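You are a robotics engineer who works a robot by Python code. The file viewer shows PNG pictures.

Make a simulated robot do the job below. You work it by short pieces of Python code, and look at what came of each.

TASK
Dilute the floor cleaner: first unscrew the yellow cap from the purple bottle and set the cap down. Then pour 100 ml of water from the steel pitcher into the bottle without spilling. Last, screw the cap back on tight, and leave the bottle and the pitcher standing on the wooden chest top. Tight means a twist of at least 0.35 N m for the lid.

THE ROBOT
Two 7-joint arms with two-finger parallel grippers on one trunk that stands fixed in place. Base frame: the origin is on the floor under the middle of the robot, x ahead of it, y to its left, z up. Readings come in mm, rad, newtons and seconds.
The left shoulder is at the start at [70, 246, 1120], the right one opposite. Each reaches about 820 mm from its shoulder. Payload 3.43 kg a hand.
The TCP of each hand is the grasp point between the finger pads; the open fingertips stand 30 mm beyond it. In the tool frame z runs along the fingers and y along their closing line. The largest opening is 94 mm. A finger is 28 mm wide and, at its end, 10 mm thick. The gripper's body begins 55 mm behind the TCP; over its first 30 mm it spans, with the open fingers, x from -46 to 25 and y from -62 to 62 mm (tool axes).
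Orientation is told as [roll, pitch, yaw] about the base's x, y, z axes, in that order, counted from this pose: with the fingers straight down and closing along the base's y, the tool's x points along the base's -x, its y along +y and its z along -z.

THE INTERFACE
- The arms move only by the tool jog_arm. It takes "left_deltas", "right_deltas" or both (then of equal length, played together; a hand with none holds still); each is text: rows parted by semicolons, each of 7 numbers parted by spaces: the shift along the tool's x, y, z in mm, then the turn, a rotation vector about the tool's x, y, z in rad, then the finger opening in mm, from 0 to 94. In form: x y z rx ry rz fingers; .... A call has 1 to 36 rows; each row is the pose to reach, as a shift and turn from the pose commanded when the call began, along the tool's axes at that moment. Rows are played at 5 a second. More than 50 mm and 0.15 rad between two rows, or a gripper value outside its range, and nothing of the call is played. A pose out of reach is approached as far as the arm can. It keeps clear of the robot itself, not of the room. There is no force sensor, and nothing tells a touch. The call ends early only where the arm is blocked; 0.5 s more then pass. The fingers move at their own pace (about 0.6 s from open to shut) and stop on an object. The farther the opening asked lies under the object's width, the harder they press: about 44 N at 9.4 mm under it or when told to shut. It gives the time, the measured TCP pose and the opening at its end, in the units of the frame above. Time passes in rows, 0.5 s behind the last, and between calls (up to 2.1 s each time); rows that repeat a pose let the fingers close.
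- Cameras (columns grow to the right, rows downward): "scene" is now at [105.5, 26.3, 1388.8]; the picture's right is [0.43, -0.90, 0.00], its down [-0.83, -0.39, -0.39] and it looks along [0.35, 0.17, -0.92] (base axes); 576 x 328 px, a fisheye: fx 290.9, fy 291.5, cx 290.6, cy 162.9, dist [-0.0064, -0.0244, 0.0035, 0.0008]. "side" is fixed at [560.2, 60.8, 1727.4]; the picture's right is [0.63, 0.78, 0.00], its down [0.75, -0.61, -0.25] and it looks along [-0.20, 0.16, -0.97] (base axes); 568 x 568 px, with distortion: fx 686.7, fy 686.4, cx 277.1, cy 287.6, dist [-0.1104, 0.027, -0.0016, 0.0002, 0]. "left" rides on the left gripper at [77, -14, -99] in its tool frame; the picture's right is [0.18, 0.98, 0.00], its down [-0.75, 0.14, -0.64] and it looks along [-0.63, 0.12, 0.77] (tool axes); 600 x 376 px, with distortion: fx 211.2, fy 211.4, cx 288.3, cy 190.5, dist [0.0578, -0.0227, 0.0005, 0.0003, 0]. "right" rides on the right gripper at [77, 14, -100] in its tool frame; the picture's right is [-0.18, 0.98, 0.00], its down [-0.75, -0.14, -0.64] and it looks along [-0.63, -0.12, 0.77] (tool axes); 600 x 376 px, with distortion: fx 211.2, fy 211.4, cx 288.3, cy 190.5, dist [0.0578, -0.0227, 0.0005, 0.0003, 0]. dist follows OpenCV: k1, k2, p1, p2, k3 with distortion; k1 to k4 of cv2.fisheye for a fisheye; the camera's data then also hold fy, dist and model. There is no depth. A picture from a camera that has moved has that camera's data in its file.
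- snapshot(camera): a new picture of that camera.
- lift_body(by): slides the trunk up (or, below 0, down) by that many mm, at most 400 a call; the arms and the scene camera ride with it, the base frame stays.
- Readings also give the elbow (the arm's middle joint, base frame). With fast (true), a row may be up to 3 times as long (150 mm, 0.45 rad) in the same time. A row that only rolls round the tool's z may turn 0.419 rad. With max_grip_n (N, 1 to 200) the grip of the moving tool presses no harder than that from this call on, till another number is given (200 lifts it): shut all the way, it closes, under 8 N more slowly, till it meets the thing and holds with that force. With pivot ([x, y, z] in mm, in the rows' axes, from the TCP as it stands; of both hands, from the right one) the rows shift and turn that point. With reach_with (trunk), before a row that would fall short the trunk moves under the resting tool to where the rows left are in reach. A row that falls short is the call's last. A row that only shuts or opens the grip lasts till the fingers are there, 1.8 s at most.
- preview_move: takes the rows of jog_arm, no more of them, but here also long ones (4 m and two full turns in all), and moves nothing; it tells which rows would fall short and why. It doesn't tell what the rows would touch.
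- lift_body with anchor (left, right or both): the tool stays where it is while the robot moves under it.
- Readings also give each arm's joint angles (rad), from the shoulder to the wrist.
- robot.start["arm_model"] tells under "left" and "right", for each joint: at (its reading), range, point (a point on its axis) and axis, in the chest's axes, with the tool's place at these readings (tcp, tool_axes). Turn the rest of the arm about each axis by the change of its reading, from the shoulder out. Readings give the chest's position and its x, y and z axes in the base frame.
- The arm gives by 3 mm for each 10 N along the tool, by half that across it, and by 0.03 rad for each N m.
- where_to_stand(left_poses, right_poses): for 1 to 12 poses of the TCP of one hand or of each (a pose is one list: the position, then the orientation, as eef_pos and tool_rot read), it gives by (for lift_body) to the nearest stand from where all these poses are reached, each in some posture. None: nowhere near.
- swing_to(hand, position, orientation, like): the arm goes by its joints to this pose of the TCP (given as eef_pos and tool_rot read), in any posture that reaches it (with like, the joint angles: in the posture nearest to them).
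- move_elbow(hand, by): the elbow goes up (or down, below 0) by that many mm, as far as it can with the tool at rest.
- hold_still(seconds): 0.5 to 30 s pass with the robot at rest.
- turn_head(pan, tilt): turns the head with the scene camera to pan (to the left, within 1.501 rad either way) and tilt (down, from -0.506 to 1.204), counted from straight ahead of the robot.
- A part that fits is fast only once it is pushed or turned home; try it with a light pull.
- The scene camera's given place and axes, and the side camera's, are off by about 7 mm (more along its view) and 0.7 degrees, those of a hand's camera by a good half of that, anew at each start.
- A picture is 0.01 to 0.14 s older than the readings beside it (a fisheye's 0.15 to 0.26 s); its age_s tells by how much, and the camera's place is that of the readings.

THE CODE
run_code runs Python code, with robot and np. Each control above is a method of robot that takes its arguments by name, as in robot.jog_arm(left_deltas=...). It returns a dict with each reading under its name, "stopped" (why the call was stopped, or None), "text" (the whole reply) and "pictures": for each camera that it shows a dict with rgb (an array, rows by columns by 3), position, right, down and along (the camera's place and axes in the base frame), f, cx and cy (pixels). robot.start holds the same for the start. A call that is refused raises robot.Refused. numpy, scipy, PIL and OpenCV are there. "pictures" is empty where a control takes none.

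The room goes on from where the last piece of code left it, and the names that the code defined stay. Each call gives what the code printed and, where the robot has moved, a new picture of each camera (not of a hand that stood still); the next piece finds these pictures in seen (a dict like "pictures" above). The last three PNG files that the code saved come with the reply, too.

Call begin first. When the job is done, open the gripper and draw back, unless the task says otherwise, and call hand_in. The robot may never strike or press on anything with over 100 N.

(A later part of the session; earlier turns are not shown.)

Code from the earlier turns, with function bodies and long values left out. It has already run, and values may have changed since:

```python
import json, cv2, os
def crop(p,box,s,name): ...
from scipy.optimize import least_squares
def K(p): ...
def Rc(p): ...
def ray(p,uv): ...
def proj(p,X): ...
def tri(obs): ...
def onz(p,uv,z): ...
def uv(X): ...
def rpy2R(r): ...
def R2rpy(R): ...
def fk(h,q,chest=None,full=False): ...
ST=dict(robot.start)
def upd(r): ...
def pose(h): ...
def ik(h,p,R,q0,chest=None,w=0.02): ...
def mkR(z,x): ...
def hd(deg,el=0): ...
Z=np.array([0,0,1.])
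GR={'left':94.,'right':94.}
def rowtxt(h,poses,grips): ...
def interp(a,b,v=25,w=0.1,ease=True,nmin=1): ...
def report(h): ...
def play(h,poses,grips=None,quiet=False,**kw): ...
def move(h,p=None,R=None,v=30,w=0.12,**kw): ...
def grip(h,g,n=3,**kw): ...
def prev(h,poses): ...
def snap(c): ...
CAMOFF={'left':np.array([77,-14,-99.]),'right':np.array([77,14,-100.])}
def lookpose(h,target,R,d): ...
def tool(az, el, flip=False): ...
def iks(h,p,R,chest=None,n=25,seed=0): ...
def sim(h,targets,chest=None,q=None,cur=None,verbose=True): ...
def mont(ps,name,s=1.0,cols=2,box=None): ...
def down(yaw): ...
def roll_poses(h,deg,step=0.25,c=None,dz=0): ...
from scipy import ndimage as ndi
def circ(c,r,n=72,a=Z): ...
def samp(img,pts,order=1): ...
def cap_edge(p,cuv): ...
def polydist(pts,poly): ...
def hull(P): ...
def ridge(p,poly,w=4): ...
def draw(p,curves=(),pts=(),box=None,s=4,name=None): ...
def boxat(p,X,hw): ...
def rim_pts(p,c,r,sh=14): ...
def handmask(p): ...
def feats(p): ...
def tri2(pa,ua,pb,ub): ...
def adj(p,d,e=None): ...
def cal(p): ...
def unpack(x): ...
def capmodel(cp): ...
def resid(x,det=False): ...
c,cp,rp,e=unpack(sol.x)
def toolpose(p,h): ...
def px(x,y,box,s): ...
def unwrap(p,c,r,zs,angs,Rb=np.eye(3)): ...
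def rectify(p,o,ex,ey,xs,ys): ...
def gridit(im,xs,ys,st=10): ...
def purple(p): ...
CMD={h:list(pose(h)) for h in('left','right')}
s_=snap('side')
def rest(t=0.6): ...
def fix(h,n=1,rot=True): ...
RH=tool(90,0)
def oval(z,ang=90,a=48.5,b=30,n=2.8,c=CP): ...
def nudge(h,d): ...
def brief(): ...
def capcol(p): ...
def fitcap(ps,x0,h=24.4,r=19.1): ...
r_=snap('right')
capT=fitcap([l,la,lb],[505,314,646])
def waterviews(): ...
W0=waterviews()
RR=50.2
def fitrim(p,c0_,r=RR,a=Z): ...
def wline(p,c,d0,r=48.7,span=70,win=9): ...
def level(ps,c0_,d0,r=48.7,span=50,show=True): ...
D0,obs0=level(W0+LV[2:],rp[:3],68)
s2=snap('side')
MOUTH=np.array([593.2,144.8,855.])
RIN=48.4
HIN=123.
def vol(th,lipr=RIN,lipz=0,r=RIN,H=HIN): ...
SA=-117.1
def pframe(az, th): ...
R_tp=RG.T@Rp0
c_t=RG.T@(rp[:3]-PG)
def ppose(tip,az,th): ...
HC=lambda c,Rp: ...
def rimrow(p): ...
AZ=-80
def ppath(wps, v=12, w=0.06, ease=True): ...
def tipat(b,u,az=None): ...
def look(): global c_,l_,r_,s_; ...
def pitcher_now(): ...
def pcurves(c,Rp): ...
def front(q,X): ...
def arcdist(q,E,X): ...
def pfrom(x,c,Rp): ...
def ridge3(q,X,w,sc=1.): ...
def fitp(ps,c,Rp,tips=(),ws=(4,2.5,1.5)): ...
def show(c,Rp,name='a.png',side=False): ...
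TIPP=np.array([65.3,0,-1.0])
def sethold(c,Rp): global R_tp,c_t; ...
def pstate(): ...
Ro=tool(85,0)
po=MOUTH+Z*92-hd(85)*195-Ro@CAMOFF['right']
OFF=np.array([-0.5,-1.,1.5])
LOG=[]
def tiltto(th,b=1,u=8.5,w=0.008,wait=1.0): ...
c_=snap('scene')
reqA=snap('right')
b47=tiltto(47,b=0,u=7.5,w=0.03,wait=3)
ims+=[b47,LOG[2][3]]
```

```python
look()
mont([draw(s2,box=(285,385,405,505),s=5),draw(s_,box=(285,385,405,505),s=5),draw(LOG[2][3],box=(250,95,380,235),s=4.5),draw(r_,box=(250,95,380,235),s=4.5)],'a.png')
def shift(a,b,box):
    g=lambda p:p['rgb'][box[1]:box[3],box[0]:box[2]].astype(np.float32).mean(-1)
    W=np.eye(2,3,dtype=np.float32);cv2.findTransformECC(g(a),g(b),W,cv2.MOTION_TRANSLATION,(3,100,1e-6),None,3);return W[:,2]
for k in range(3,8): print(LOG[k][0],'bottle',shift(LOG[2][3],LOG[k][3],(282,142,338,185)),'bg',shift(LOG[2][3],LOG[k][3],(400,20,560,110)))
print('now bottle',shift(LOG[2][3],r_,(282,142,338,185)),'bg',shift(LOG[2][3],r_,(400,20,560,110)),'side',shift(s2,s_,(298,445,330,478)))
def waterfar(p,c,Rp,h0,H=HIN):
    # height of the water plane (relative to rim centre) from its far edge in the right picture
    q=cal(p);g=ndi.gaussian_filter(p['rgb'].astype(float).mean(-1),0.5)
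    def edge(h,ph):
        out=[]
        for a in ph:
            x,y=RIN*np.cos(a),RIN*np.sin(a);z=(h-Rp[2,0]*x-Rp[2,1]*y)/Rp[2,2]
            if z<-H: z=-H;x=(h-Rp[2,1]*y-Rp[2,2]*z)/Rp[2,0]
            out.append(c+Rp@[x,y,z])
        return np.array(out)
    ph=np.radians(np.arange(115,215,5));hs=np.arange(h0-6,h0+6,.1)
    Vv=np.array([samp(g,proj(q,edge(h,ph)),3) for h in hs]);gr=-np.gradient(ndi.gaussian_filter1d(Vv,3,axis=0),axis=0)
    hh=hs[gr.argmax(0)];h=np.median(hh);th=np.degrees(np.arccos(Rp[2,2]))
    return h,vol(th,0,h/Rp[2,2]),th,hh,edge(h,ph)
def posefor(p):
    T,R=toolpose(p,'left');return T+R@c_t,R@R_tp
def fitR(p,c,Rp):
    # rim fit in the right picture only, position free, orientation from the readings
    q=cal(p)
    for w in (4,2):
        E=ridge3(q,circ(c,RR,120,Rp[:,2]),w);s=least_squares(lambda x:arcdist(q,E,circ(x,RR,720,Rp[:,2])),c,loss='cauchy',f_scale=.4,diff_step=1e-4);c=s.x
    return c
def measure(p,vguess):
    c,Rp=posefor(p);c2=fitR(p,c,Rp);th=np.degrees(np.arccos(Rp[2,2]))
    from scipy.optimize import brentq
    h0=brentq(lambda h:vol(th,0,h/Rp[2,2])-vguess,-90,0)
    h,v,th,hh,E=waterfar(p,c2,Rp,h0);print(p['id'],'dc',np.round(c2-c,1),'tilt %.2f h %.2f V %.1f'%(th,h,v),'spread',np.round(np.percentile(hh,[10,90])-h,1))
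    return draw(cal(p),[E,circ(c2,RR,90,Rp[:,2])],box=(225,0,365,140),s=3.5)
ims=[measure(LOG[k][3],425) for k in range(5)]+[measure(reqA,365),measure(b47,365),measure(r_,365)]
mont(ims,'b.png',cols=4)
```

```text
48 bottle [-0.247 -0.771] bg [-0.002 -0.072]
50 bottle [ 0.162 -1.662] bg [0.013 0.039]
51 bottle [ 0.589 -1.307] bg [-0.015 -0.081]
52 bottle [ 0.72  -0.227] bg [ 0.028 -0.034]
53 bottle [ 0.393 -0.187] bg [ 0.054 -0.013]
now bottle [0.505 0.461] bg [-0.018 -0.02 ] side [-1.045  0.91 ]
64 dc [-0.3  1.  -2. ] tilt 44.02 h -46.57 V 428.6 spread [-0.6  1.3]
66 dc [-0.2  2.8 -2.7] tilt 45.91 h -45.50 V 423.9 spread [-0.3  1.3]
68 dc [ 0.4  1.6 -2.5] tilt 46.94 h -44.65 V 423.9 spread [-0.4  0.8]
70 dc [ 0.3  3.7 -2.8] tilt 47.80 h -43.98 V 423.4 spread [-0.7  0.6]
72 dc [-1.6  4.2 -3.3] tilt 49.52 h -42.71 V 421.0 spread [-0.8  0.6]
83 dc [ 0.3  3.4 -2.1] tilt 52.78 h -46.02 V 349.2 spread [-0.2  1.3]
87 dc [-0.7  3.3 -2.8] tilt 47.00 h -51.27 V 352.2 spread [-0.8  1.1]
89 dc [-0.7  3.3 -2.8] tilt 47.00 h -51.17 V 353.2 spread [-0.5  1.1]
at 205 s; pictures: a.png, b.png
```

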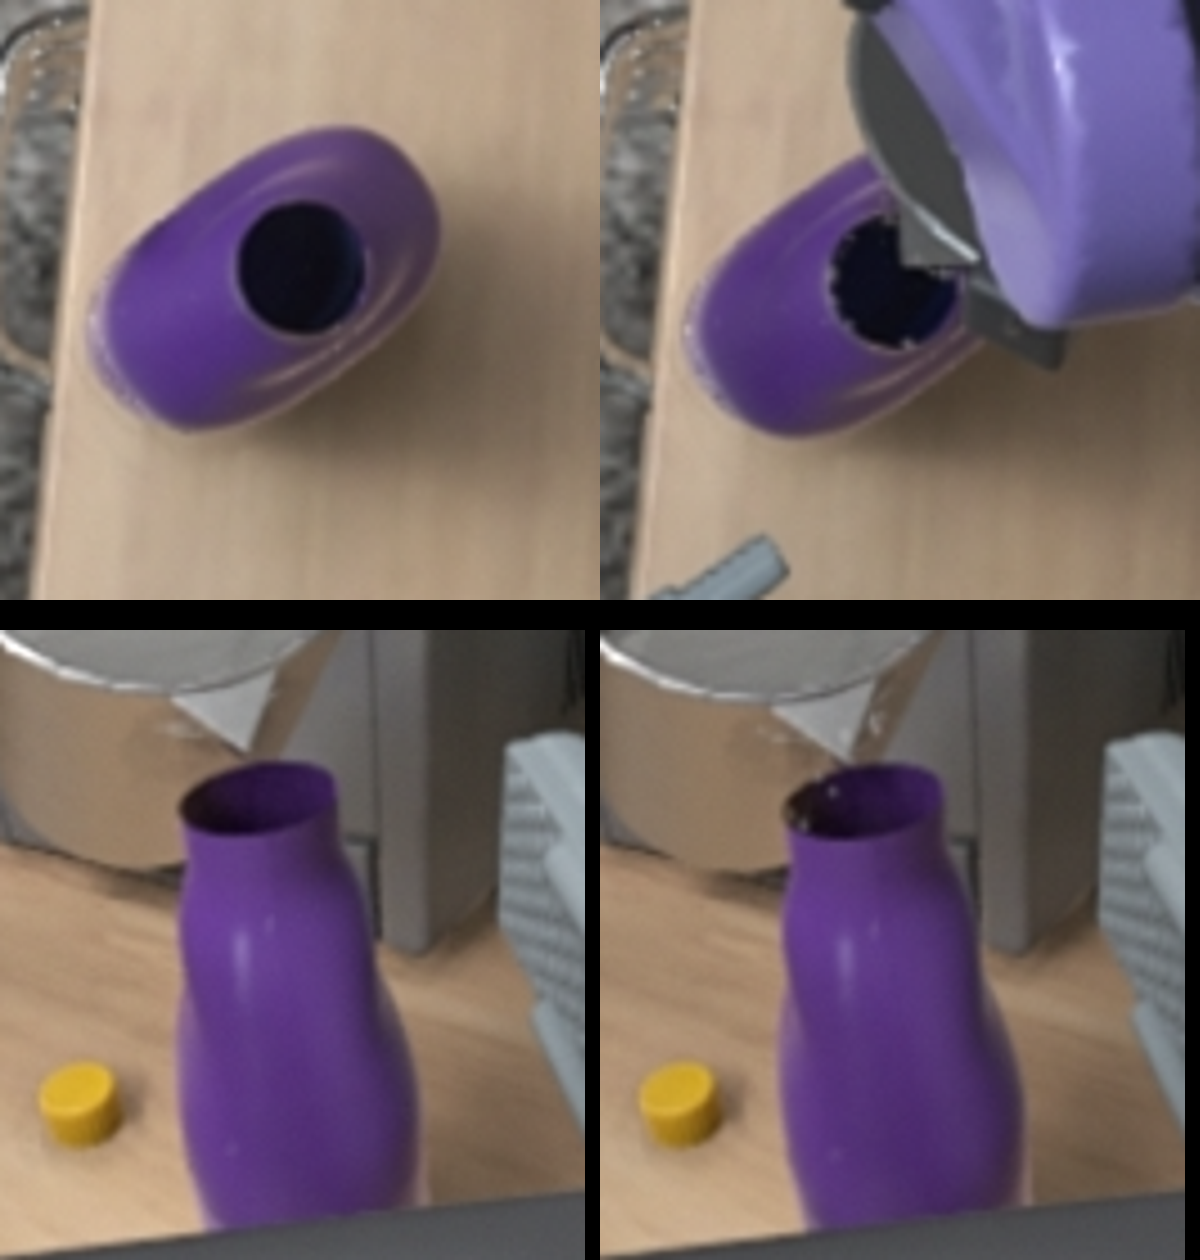

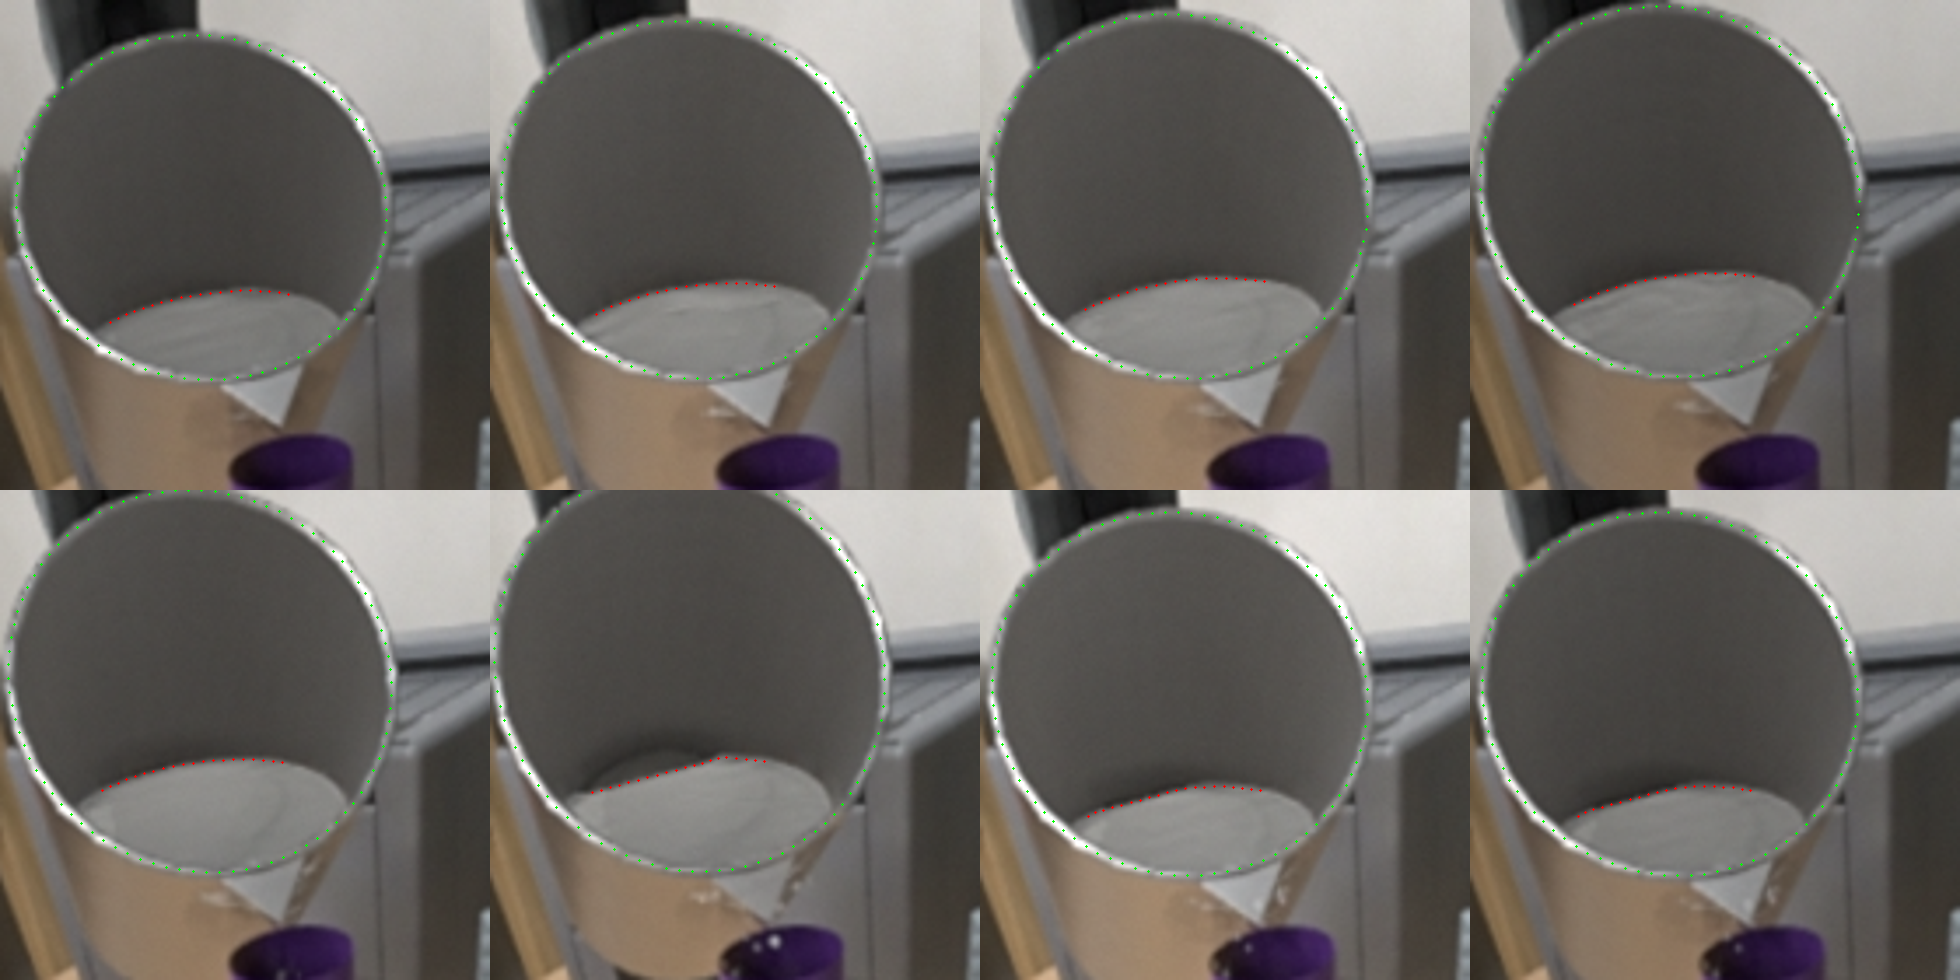

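```python
sb=s_;rb=r_
x=tiltto(47,b=1,u=14.5,w=0.03,wait=2);look();print(rimrow(l_))
print('bottle vs before raise',shift(rb,r_,(282,142,338,185)),'vs start',shift(LOG[0][3],r_,(282,142,338,185)),'side vs start',shift(s2,s_,(298,445,330,478)))
def mouthfit(p,guess=None,z=855.):
    q=cal(p);c=MOUTH.copy() if guess is None else guess;g=ndi.gaussian_filter(p['rgb'].astype(float).mean(-1),.6);u0=proj(q,c);E=[]
    for u in proj(q,circ(c,16,48)):
        d=(u-u0)/np.linalg.norm(u-u0);t=np.arange(-4,4,.1);v=samp(g,u+t[:,None]*d,3);gr=np.gradient(v);i=gr.argmax()
        if v[:i+1].min()<35 and 2<i<len(t)-3: E.append(u+t[i]*d)
    E=np.array(E);s=least_squares(lambda x:polydist(E,proj(q,circ([x[0],x[1],z],16.0,90))),c[:2],loss='cauchy',f_scale=.3);return np.r_[s.x,z],len(E)
print(mouthfit(s2),mouthfit(sb),mouthfit(s_))
mont([draw(cal(sb),[circ(MOUTH,16.3,30)],box=(305,400,385,480),s=7),draw(cal(s_),[circ(MOUTH,16.3,30)],box=(305,400,385,480),s=7),measure(r_,352),draw(c_,box=(260,135,340,215),s=7)],'a.png')
```

```text
cmd 47 meas 47.00 tip [-0.114  0.214 17.264] t 207.7
[ 61.1 107.7 131.2 110.   49.3]
bottle vs before raise [-0.958 -2.163] vs start [-0.458 -1.524] side vs start [-0.267 -0.104]
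(array([592.942, 145.318, 855.   ]), 48) (array([593.993, 141.882, 855.   ]), 32) (array([592.963, 144.503, 855.   ]), 35)
95 dc [-0.5  2.5 -3.7] tilt 47.00 h -50.93 V 355.7 spread [-0.6  1.4]
at 208 s; pictures: scene, left, side, a.png
```

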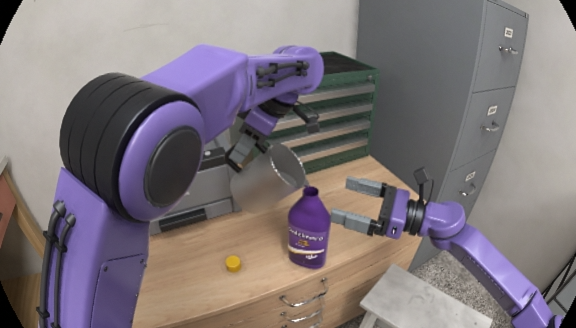

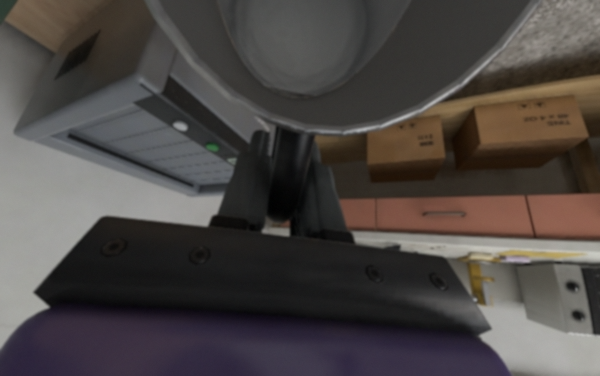

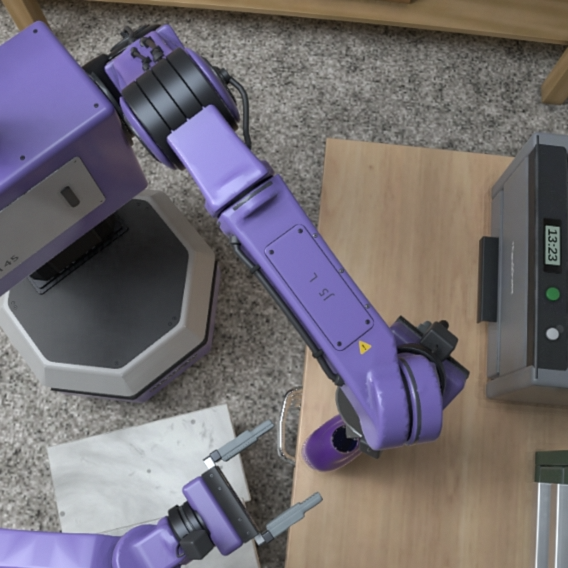

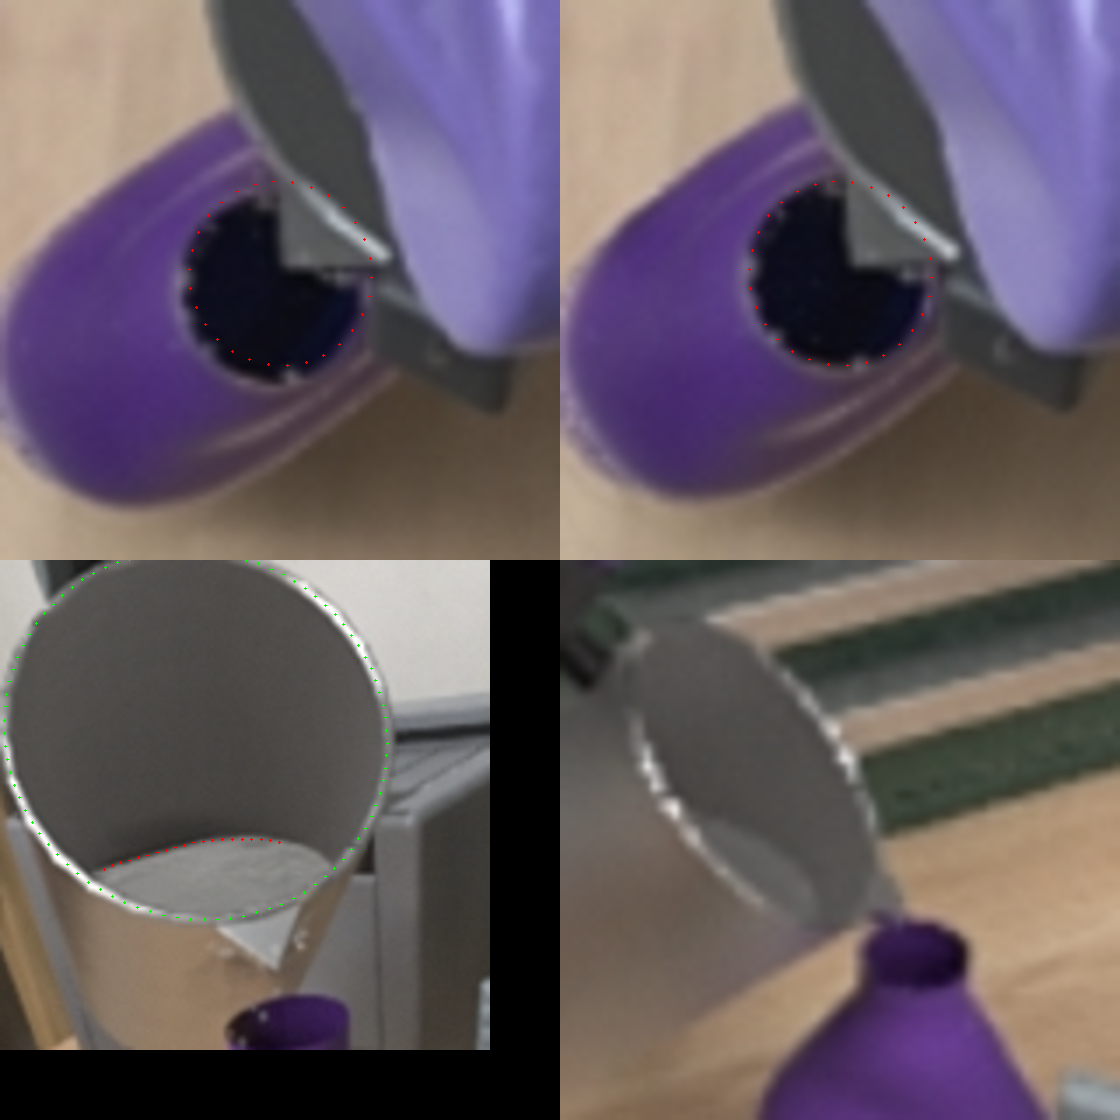

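```python
ims=[]
for th,wt in((51,.6),(52.3,1),(53.2,1.5),(53.8,1)):
    ims.append(tiltto(th,b=2.5,u=13,wait=wt))
cB=snap('scene');sB=snap('side');rest(6);reqB=snap('right');report('left')
b47=tiltto(47,b=2.5,u=14.5,w=0.03,wait=4)
mont(ims+[reqB,b47],'a.png',4,box=(225,30,365,160),cols=3)
mont([measure(reqB,332),measure(b47,335),draw(cB,box=(260,135,340,215),s=6),draw(sB,box=(305,400,385,480),s=6)],'b.png',cols=2)
```

```text
cmd 51 meas 50.89 tip [-0.983  0.439 15.857] t 211.4
cmd 52.3 meas 52.21 tip [-0.688  1.033 15.694] t 213.8
cmd 53.2 meas 52.90 tip [-0.722  0.559 15.975] t 216.3
cmd 53.8 meas 53.70 tip [-1.129  1.07  14.215] t 218.1
left t 224.5 pos [571.8 269.7 964. ] rpy [0.007, -0.689, 1.741] open 17.8 err [-0.1  0.1 -0.2] [-0.003  0.005 -0.   ] q [2.512, -0.246, -0.059, 1.108, 0.202, -1.939, 2.484] elb [259.9, 177.5, 1141.3] chest z 929.6
cmd 47 meas 47.00 tip [-0.441  1.372 16.471] t 231.1
108 dc [ 0.1  3.  -0.8] tilt 53.70 h -47.87 V 318.8 spread [-0.2  0.8]
110 dc [-0.9  3.4 -1.5] tilt 47.00 h -54.09 V 322.5 spread [-0.4  1.2]
at 231 s; pictures: scene, side, a.png, b.png
```

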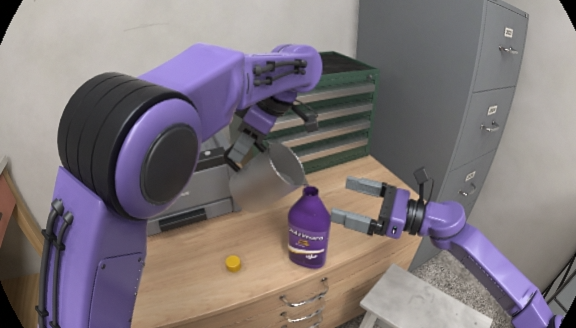

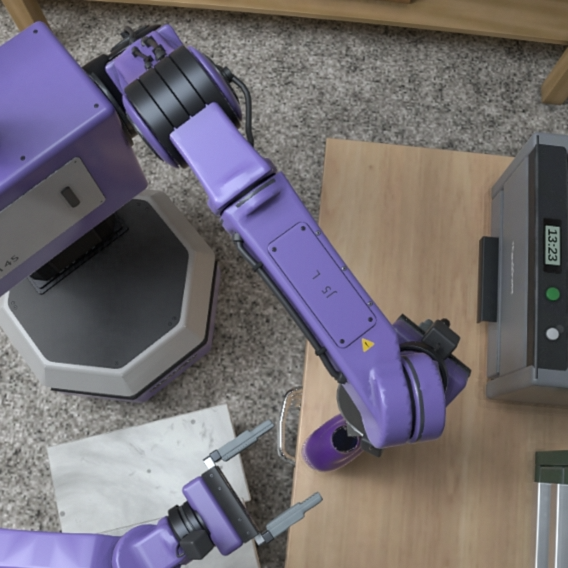

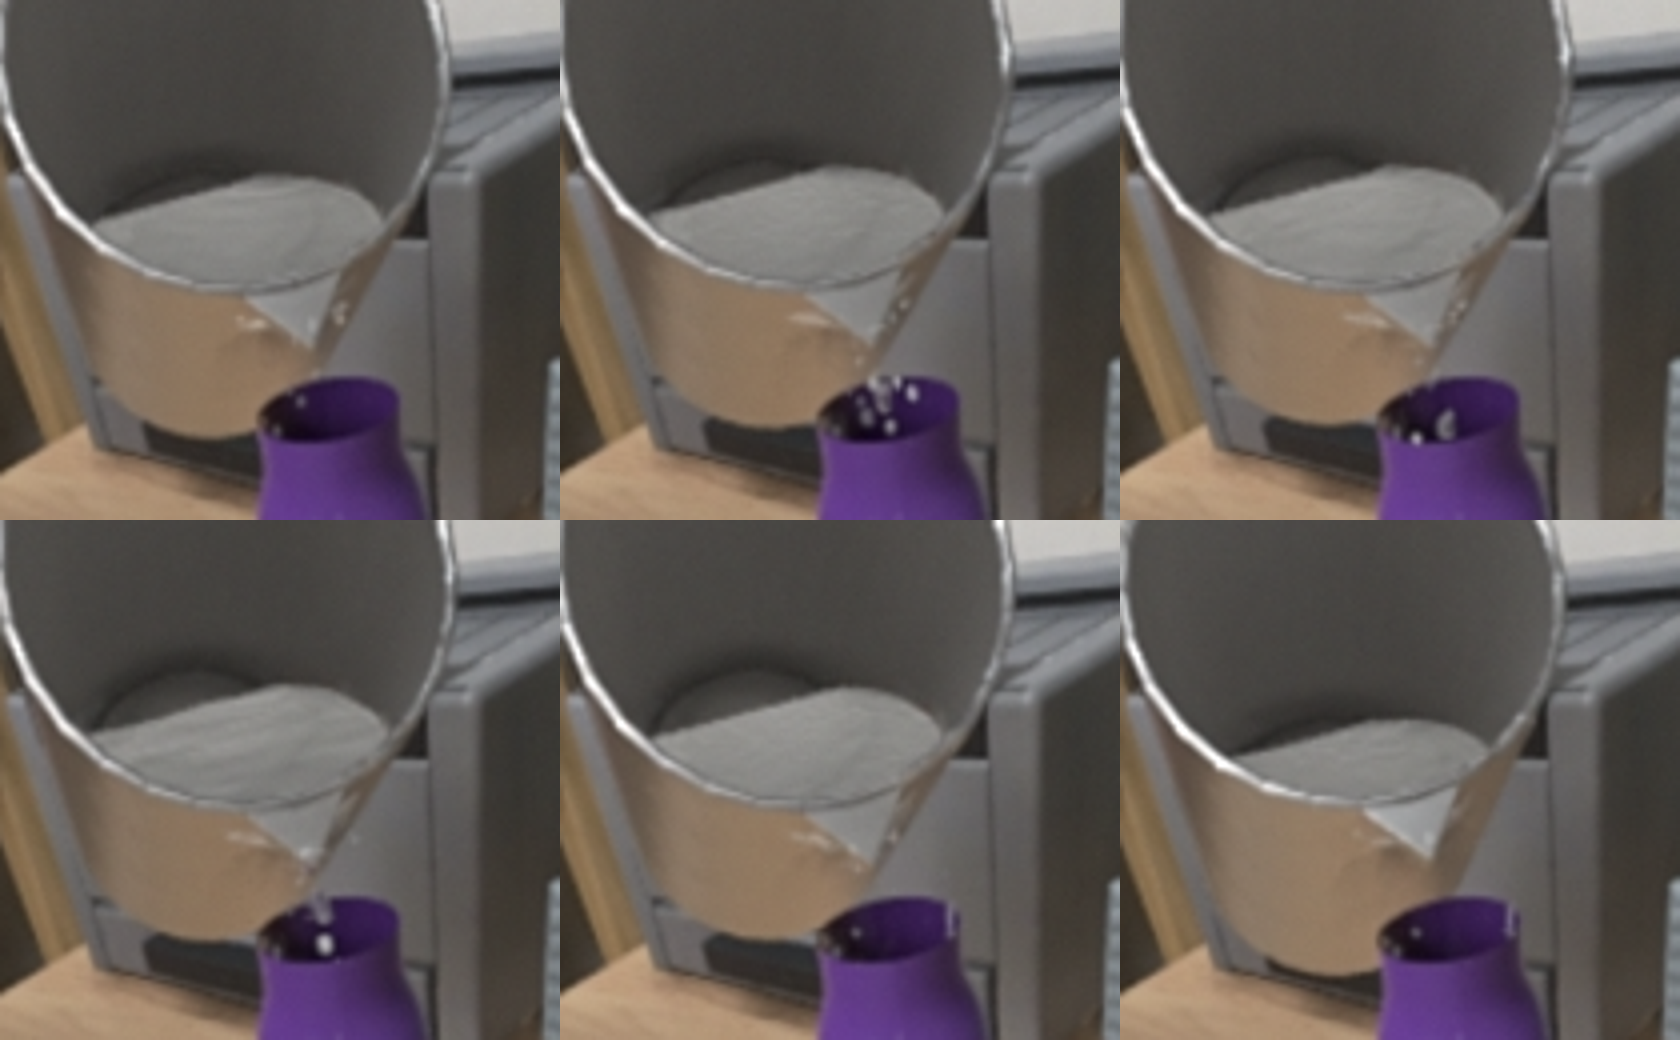

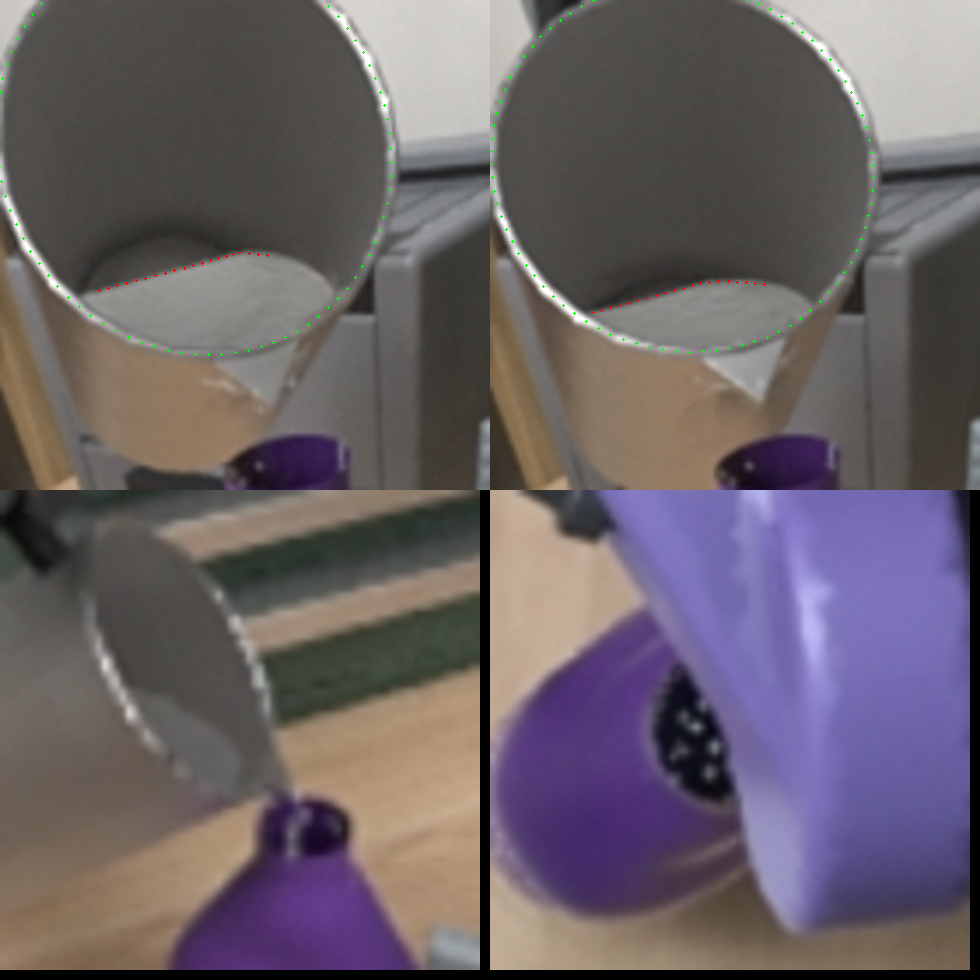

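```python
P=ppath([pstate(),(tipat(8,24),AZ,40),(tipat(25,32),AZ,32),(tipat(55,42),AZ,18),(tipat(88,46),AZ,0)],v=10,w=0.045);play('left',P);rest(1)
look();print(rimrow(l_))
c,Rp=pitcher_now();c1_,Rp1=fitp([l_,c_,s_],c,Rp);show(c1_,Rp1,side=True);sethold(c1_,Rp1)
def ppose_c(c,az,th): Rp=pframe(az,th);return ppose(np.array(c)+Rp@TIPP,az,th)
move('left',*ppose_c(rp[:3]+Z*110,SA,0),v=16,w=0.06)
move('left',*ppose_c(rp[:3]+Z*12,SA,0),v=14);rest()
look();c,Rp=pitcher_now();print(c,Rp[:,2]);c1_,Rp1=fitp([l_,c_,s_],c,Rp);print(c1_,Rp1[:,2])
```

```text
left t 237.3 pos [553.5 380.7 856.4] rpy [-0.003, 0.249, 1.744] open 17.8 err [0.3 1.  0.3] [-0.    -0.003 -0.001] q [2.613, 0.471, -0.021, 1.386, 0.25, -1.41, 1.939] elb [227.0, 379.5, 1137.0] chest z 929.7
[ 52.6 105.8 130.3 109.4  49.4]
n [31, 86, 62] med 0.21 dx [ 0.48  -1.594 -2.709] drot [-0.35   0.372 -0.   ] tilt 0.36 tip-mouth [-14.712  86.086  43.429]
left t 242.3 pos [396.3 476.8 812.3] rpy [-0.009, 0.253, 1.098] open 17.8 err [ 0.2 -0.1  0.1] [ 0.    -0.003  0.002] q [2.95, 0.571, -0.454, 1.751, 0.106, -1.393, 1.079] elb [142.0, 412.1, 1157.3] chest z 929.7
left t 244.9 pos [396.9 477.4 714. ] rpy [-0.009, 0.253, 1.098] open 17.8 err [ 0.8  0.5 -0.2] [ 0.    -0.003  0.002] q [2.688, 0.585, -0.457, 1.765, 0.119, -1.086, 0.855] elb [193.1, 416.5, 1130.3] chest z 930.5
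[356.226 400.992 757.84 ] [-0.003 -0.     1.   ]
n [32, 39, 54] med 0.16 dx [1.335 0.356 0.987] drot [ 0.448 -0.316 -0.   ] tilt 0.66 tip-mouth [-265.239  198.337  -96.925]
[357.561 401.347 758.827] [-0.008  0.008  1.   ]
at 245 s; pictures: scene, right, left, side, a.png
```

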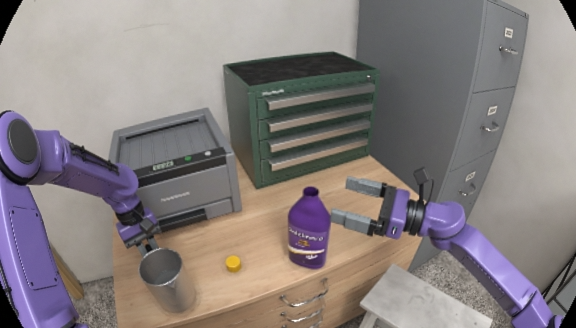

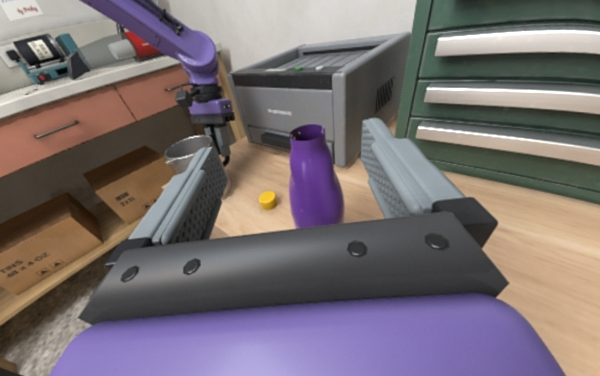

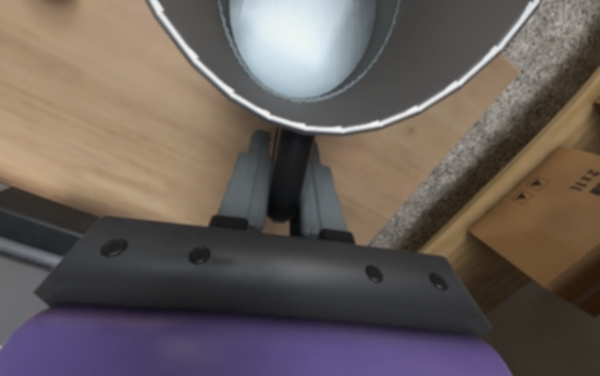

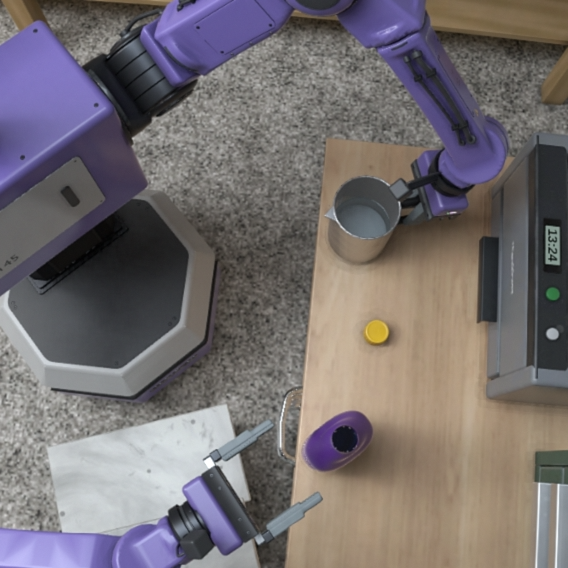

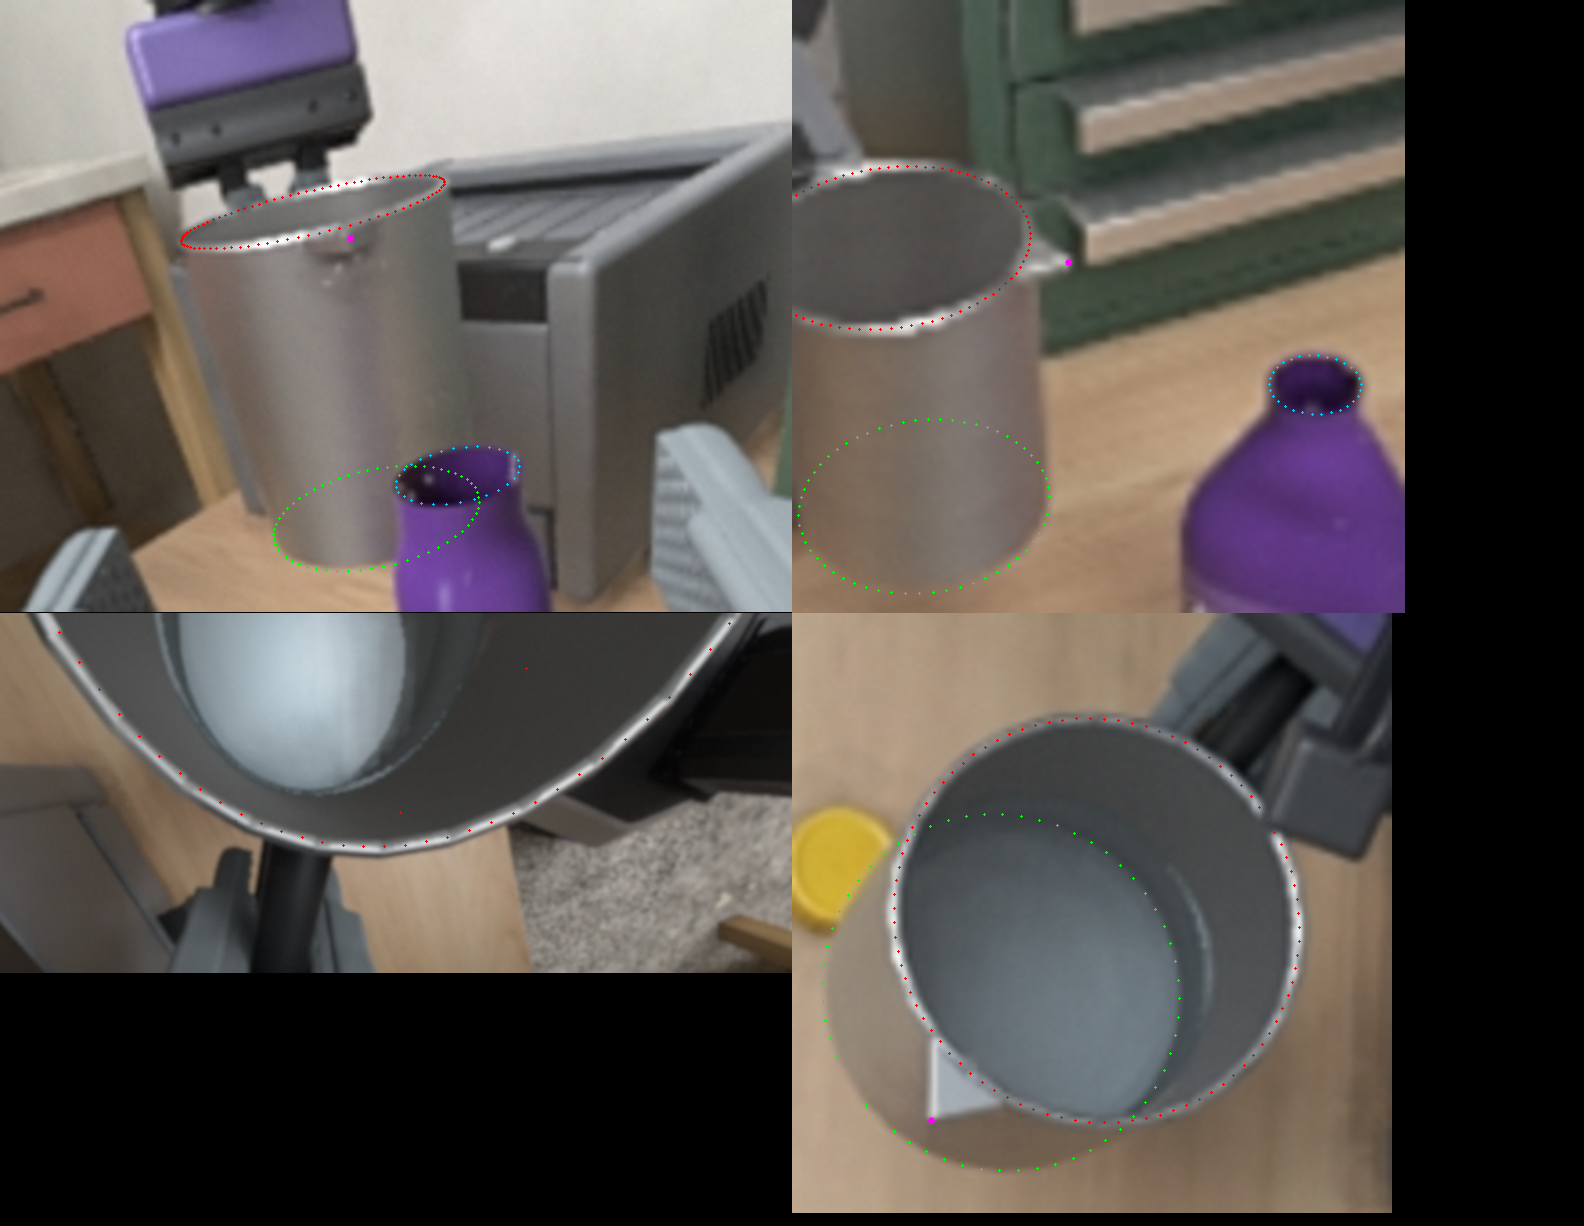

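```python
for dz in (4,1,-1,-2.5):
    move('left',*ppose_c(rp[:3]+Z*dz,SA,0),v=3,quiet=True);brief()
play('left',[tuple(CMD['left'])]*8,[8,13,17,21,26,33,42,50]);rest(.5)
move('left',CMD['left'][0]-CMD['left'][1][:,2]*110,v=18)
GR['left']=60
W1=waterviews()
D1,obs1=level(W1,rp[:3],79)
print(D0[:3],D1,(D1-D0[:3]),np.pi*RIN**2*(D1-D0[:3])/1000)
mont(W0+W1,'a.png',2.8,box=(190,0,390,160),cols=3)
```

```text
yaw 63 l pos [396.  476.2 705.9] err [-0.1 -0.7 -0.3] rot [ 0.    -0.003  0.002] op 17.8 | r pos [570.8  51.  870.4] err [-0.2 -0.4  0.4] rot [-0.    -0.005 -0.004] op 93.7
yaw 63 l pos [395.8 476.8 703.7] err [-0.3 -0.1  0.5] rot [ 0.    -0.003  0.002] op 17.8 | r pos [570.8  51.1 870.4] err [-0.2 -0.3  0.4] rot [-0.    -0.007 -0.006] op 93.7
yaw 63 l pos [396.4 476.3 702.5] err [ 0.3 -0.6  1.3] rot [-0.002 -0.003  0.002] op 17.8 | r pos [570.5  50.7 870.7] err [-0.5 -0.7  0.7] rot [ 0.    -0.005 -0.004] op 93.7
yaw 63 l pos [396.4 476.2 702.5] err [ 0.3 -0.7  2.8] rot [-0.002 -0.003  0.002] op 17.8 | r pos [570.5  50.6 870.5] err [-0.5 -0.8  0.5] rot [ 0.001 -0.006 -0.007] op 93.7
left t 251.1 pos [397.7 475.4 700.1] rpy [-0.006, 0.255, 1.1] open 50.3 err [ 1.6 -1.5  0.4] [-0.     0.     0.004] q [2.651, 0.595, -0.445, 1.763, 0.108, -1.052, 0.845] elb [204.3, 417.3, 1122.7] chest z 930.5
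left t 254.4 pos [408.  501.  807.5] rpy [-0.006, 0.255, 1.1] open 50.3 err [-0.2 -0.8  1.3] [-0.     0.     0.004] q [2.826, 0.52, -0.496, 1.641, 0.239, -1.41, 0.955] elb [171.7, 400.3, 1151.6] chest z 928.4
left t 268.4 pos [290.5 490.4 780.4] rpy [0.003, 0.945, 2.183] open 60.6 err [0.6 1.1 0.4] [-0.003 -0.    -0.001] q [2.69, 0.459, -1.171, 1.976, 1.484, -1.791, 0.906] elb [189.4, 398.7, 1148.0] chest z 930.2
119 rim [357.764 398.742 746.225] 69 0.13 depth 78.8 [77.8 78.2 77.8 77.8 78.6 79.2 78.8 80.  79.  80.  79.6]
120 rim [356.763 400.526 745.66 ] 99 0.15 depth 79.4 [80.6 80.6 79.4 78.8 79.8 79.  77.2 78.  79.6 78.6 79.6]
121 rim [355.892 400.577 746.102] 90 0.16 depth 78.4 [78.8 79.  79.2 79.4 78.2 78.6 78.4 77.8 77.8 77.8 76.8]
[65.2 66.  65.2] [78.8 79.4 78.4] [13.6 13.4 13.2] [100.087  98.616  97.144]
at 268 s; pictures: scene, right, left, side, a.png
```

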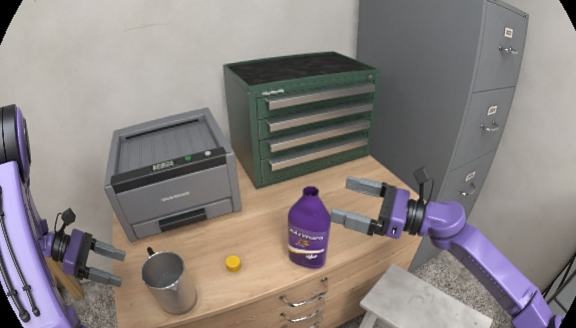

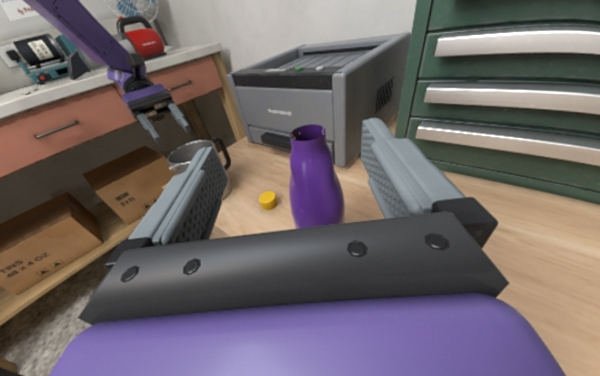

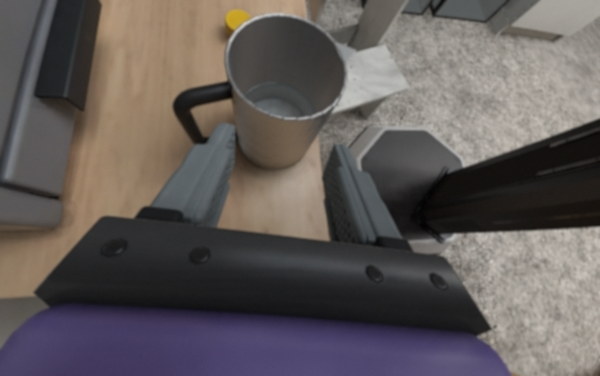

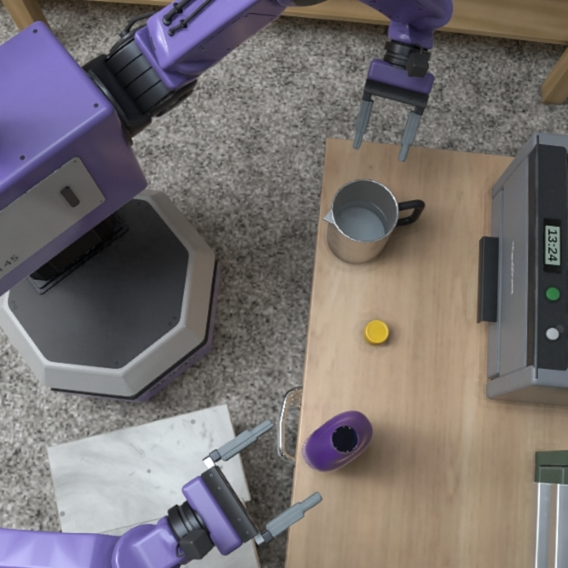

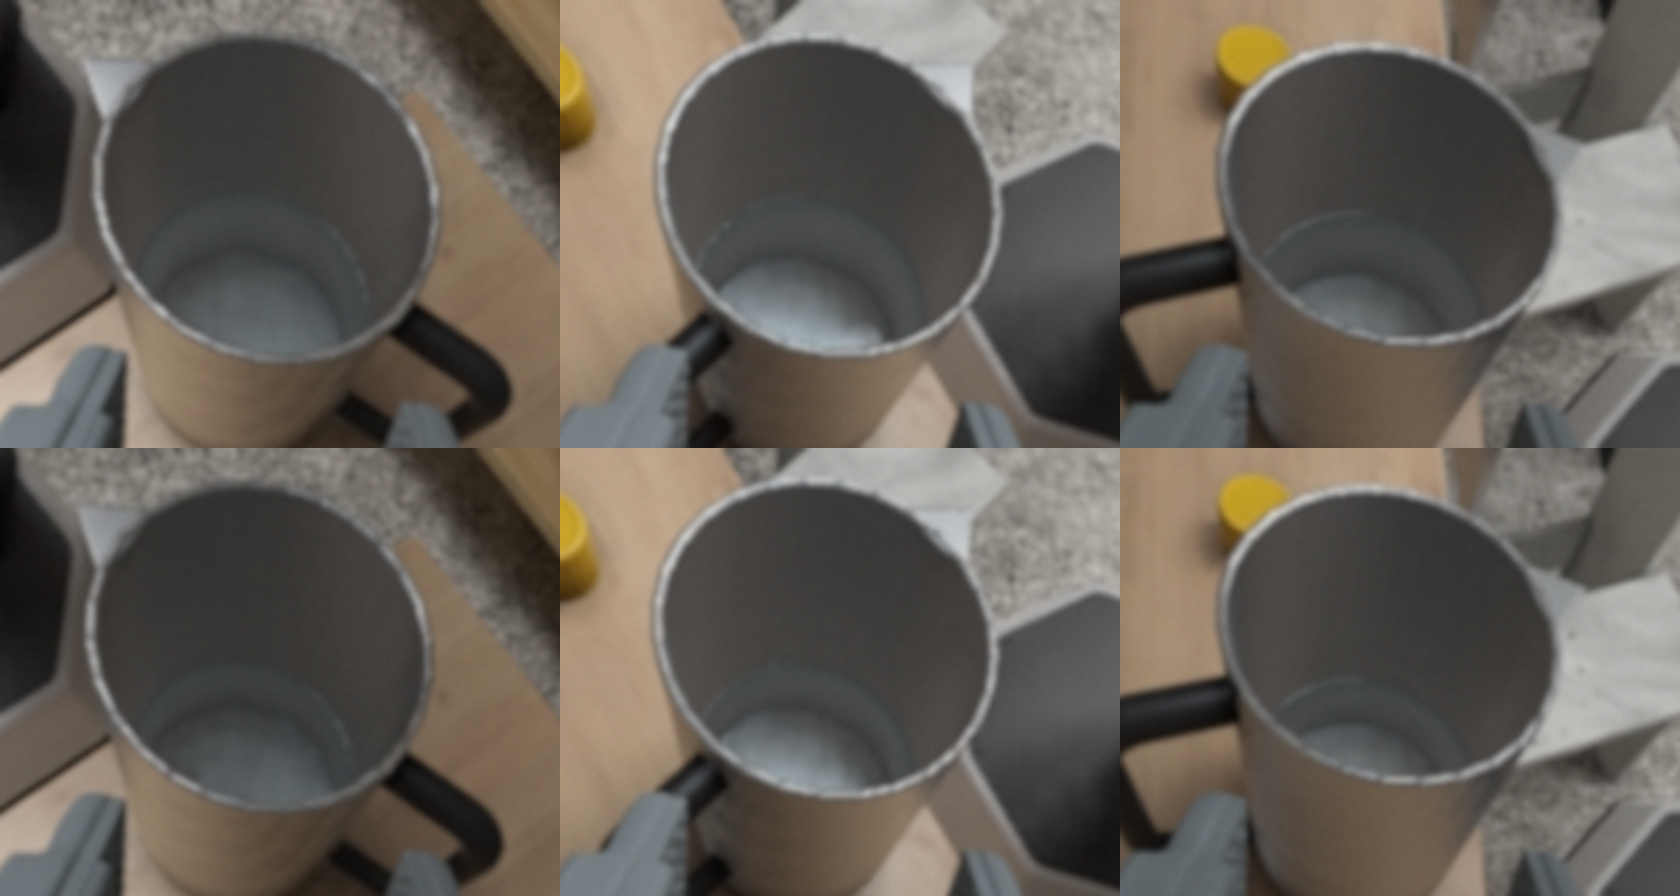

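```python
s3=snap('side')
mont([draw(s2,box=(260,290,460,520),s=3.5),draw(s3,box=(260,290,460,520),s=3.5)],'a.png')
move('right',[593,10,840],RH,v=20);move('right',[593,30,746],RH,v=20);move('right',[593.2,137,745],RH,v=14);rest();report('right')
play('right',[tuple(CMD['right'])]*8,[85,78,72,68,64,60,55,48]);grip('right',40,n=3);rest();report('right')
s4=snap('side');print(mouthfit(s3),mouthfit(s4))
move('left',[340,470,860.],tool(-90,-60));move('left',[450,380,860],down(60));move('left',[capT[0],capT[1],720],down(60));rest();la=snap('left');report('left')
fitcap([la],capT)
```

```text
right t 270.4 pos [593.4   9.3 839.9] rpy [-0.646, 1.569, -2.22] open 93.7 err [ 0.4 -0.7 -0.1] [-0.001  0.001 -0.003] q [1.162, 0.538, 1.946, 1.295, 2.443, 1.035, -1.782] elb [314.0, -371.3, 835.0] chest z 930.2
right t 272.4 pos [594.3  29.2 747.1] rpy [-0.467, 1.567, -2.04] open 93.7 err [ 1.3 -0.8  1.1] [-0.003  0.002 -0.002] q [1.025, 0.414, 1.943, 1.122, 2.419, 1.089, -1.991] elb [313.6, -335.0, 794.6] chest z 930.2
right t 275.1 pos [593.8 136.7 743.9] rpy [-0.582, 1.569, -2.158] open 93.7 err [ 0.6 -0.3 -1.1] [-0.001  0.001 -0.005] q [1.072, 0.127, 1.901, 0.909, 2.435, 0.984, -1.983] elb [330.0, -255.9, 797.1] chest z 930.0
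right t 275.7 pos [593.8 136.8 743.9] rpy [-0.548, 1.569, -2.123] open 93.7 err [ 0.6 -0.2 -1.1] [-0.002  0.001 -0.004] q [1.072, 0.127, 1.901, 0.911, 2.435, 0.983, -1.983] elb [330.0, -255.9, 797.1] chest z 930.0
right t 277.5 pos [593.5 136.9 743.5] rpy [-0.054, 1.569, -1.629] open 64.7 err [ 0.3 -0.1 -1.5] [-0.002  0.    -0.004] q [1.07, 0.127, 1.901, 0.911, 2.435, 0.983, -1.983] elb [330.0, -255.9, 797.1] chest z 930.0
right t 278.3 pos [593.5 136.9 743.5] rpy [-0.076, 1.569, -1.649] open 64.7 err [ 0.3 -0.1 -1.5] [-0.002  0.    -0.002] q [1.07, 0.127, 1.901, 0.911, 2.435, 0.983, -1.983] elb [330.0, -255.9, 797.1] chest z 930.0
right t 278.9 pos [593.5 136.9 743.5] rpy [-0.08, 1.569, -1.654] open 64.7 err [ 0.3 -0.1 -1.5] [-0.002  0.    -0.003] q [1.07, 0.127, 1.901, 0.911, 2.435, 0.981, -1.983] elb [330.0, -255.9, 797.1] chest z 930.0
(array([592.894, 144.477, 855.   ]), 48) (array([592.873, 144.785, 855.   ]), 48)
left t 281.3 pos [339.7 471.1 860.1] rpy [-0.002, 0.519, 1.573] open 60.6 err [-0.3  1.1  0.1] [ 0.005 -0.002  0.003] q [2.616, 0.044, -1.03, 1.834, 1.255, -1.864, 0.88] elb [228.3, 283.0, 1172.1] chest z 930.7
left t 284.3 pos [448.9 379.9 861.6] rpy [-0.002, 0.003, 1.05] open 60.6 err [-1.1 -0.1  1.6] [-0.004 -0.     0.003] q [2.773, -0.192, -0.522, 1.868, 0.74, -1.258, 0.759] elb [196.5, 208.5, 1185.6] chest z 929.9
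left t 286.4 pos [505.4 317.2 721.2] rpy [-0.002, 0.003, 1.052] open 60.6 err [0.6 1.6 1.2] [-0.004 -0.     0.005] q [2.431, -0.187, -0.337, 1.773, 0.759, -0.918, 0.768] elb [280.6, 204.9, 1128.3] chest z 930.1
left t 287.0 pos [505.2 317.2 721.3] rpy [-0.002, 0.003, 1.052] open 60.6 err [0.4 1.6 1.3] [-0.004 -0.     0.005] q [2.433, -0.187, -0.337, 1.775, 0.759, -0.916, 0.766] elb [280.6, 204.9, 1128.3] chest z 930.0
cap fit [504.634 315.487 643.932] med 0.1846903022322788
at 287 s; pictures: scene, right, left, side, a.png
```

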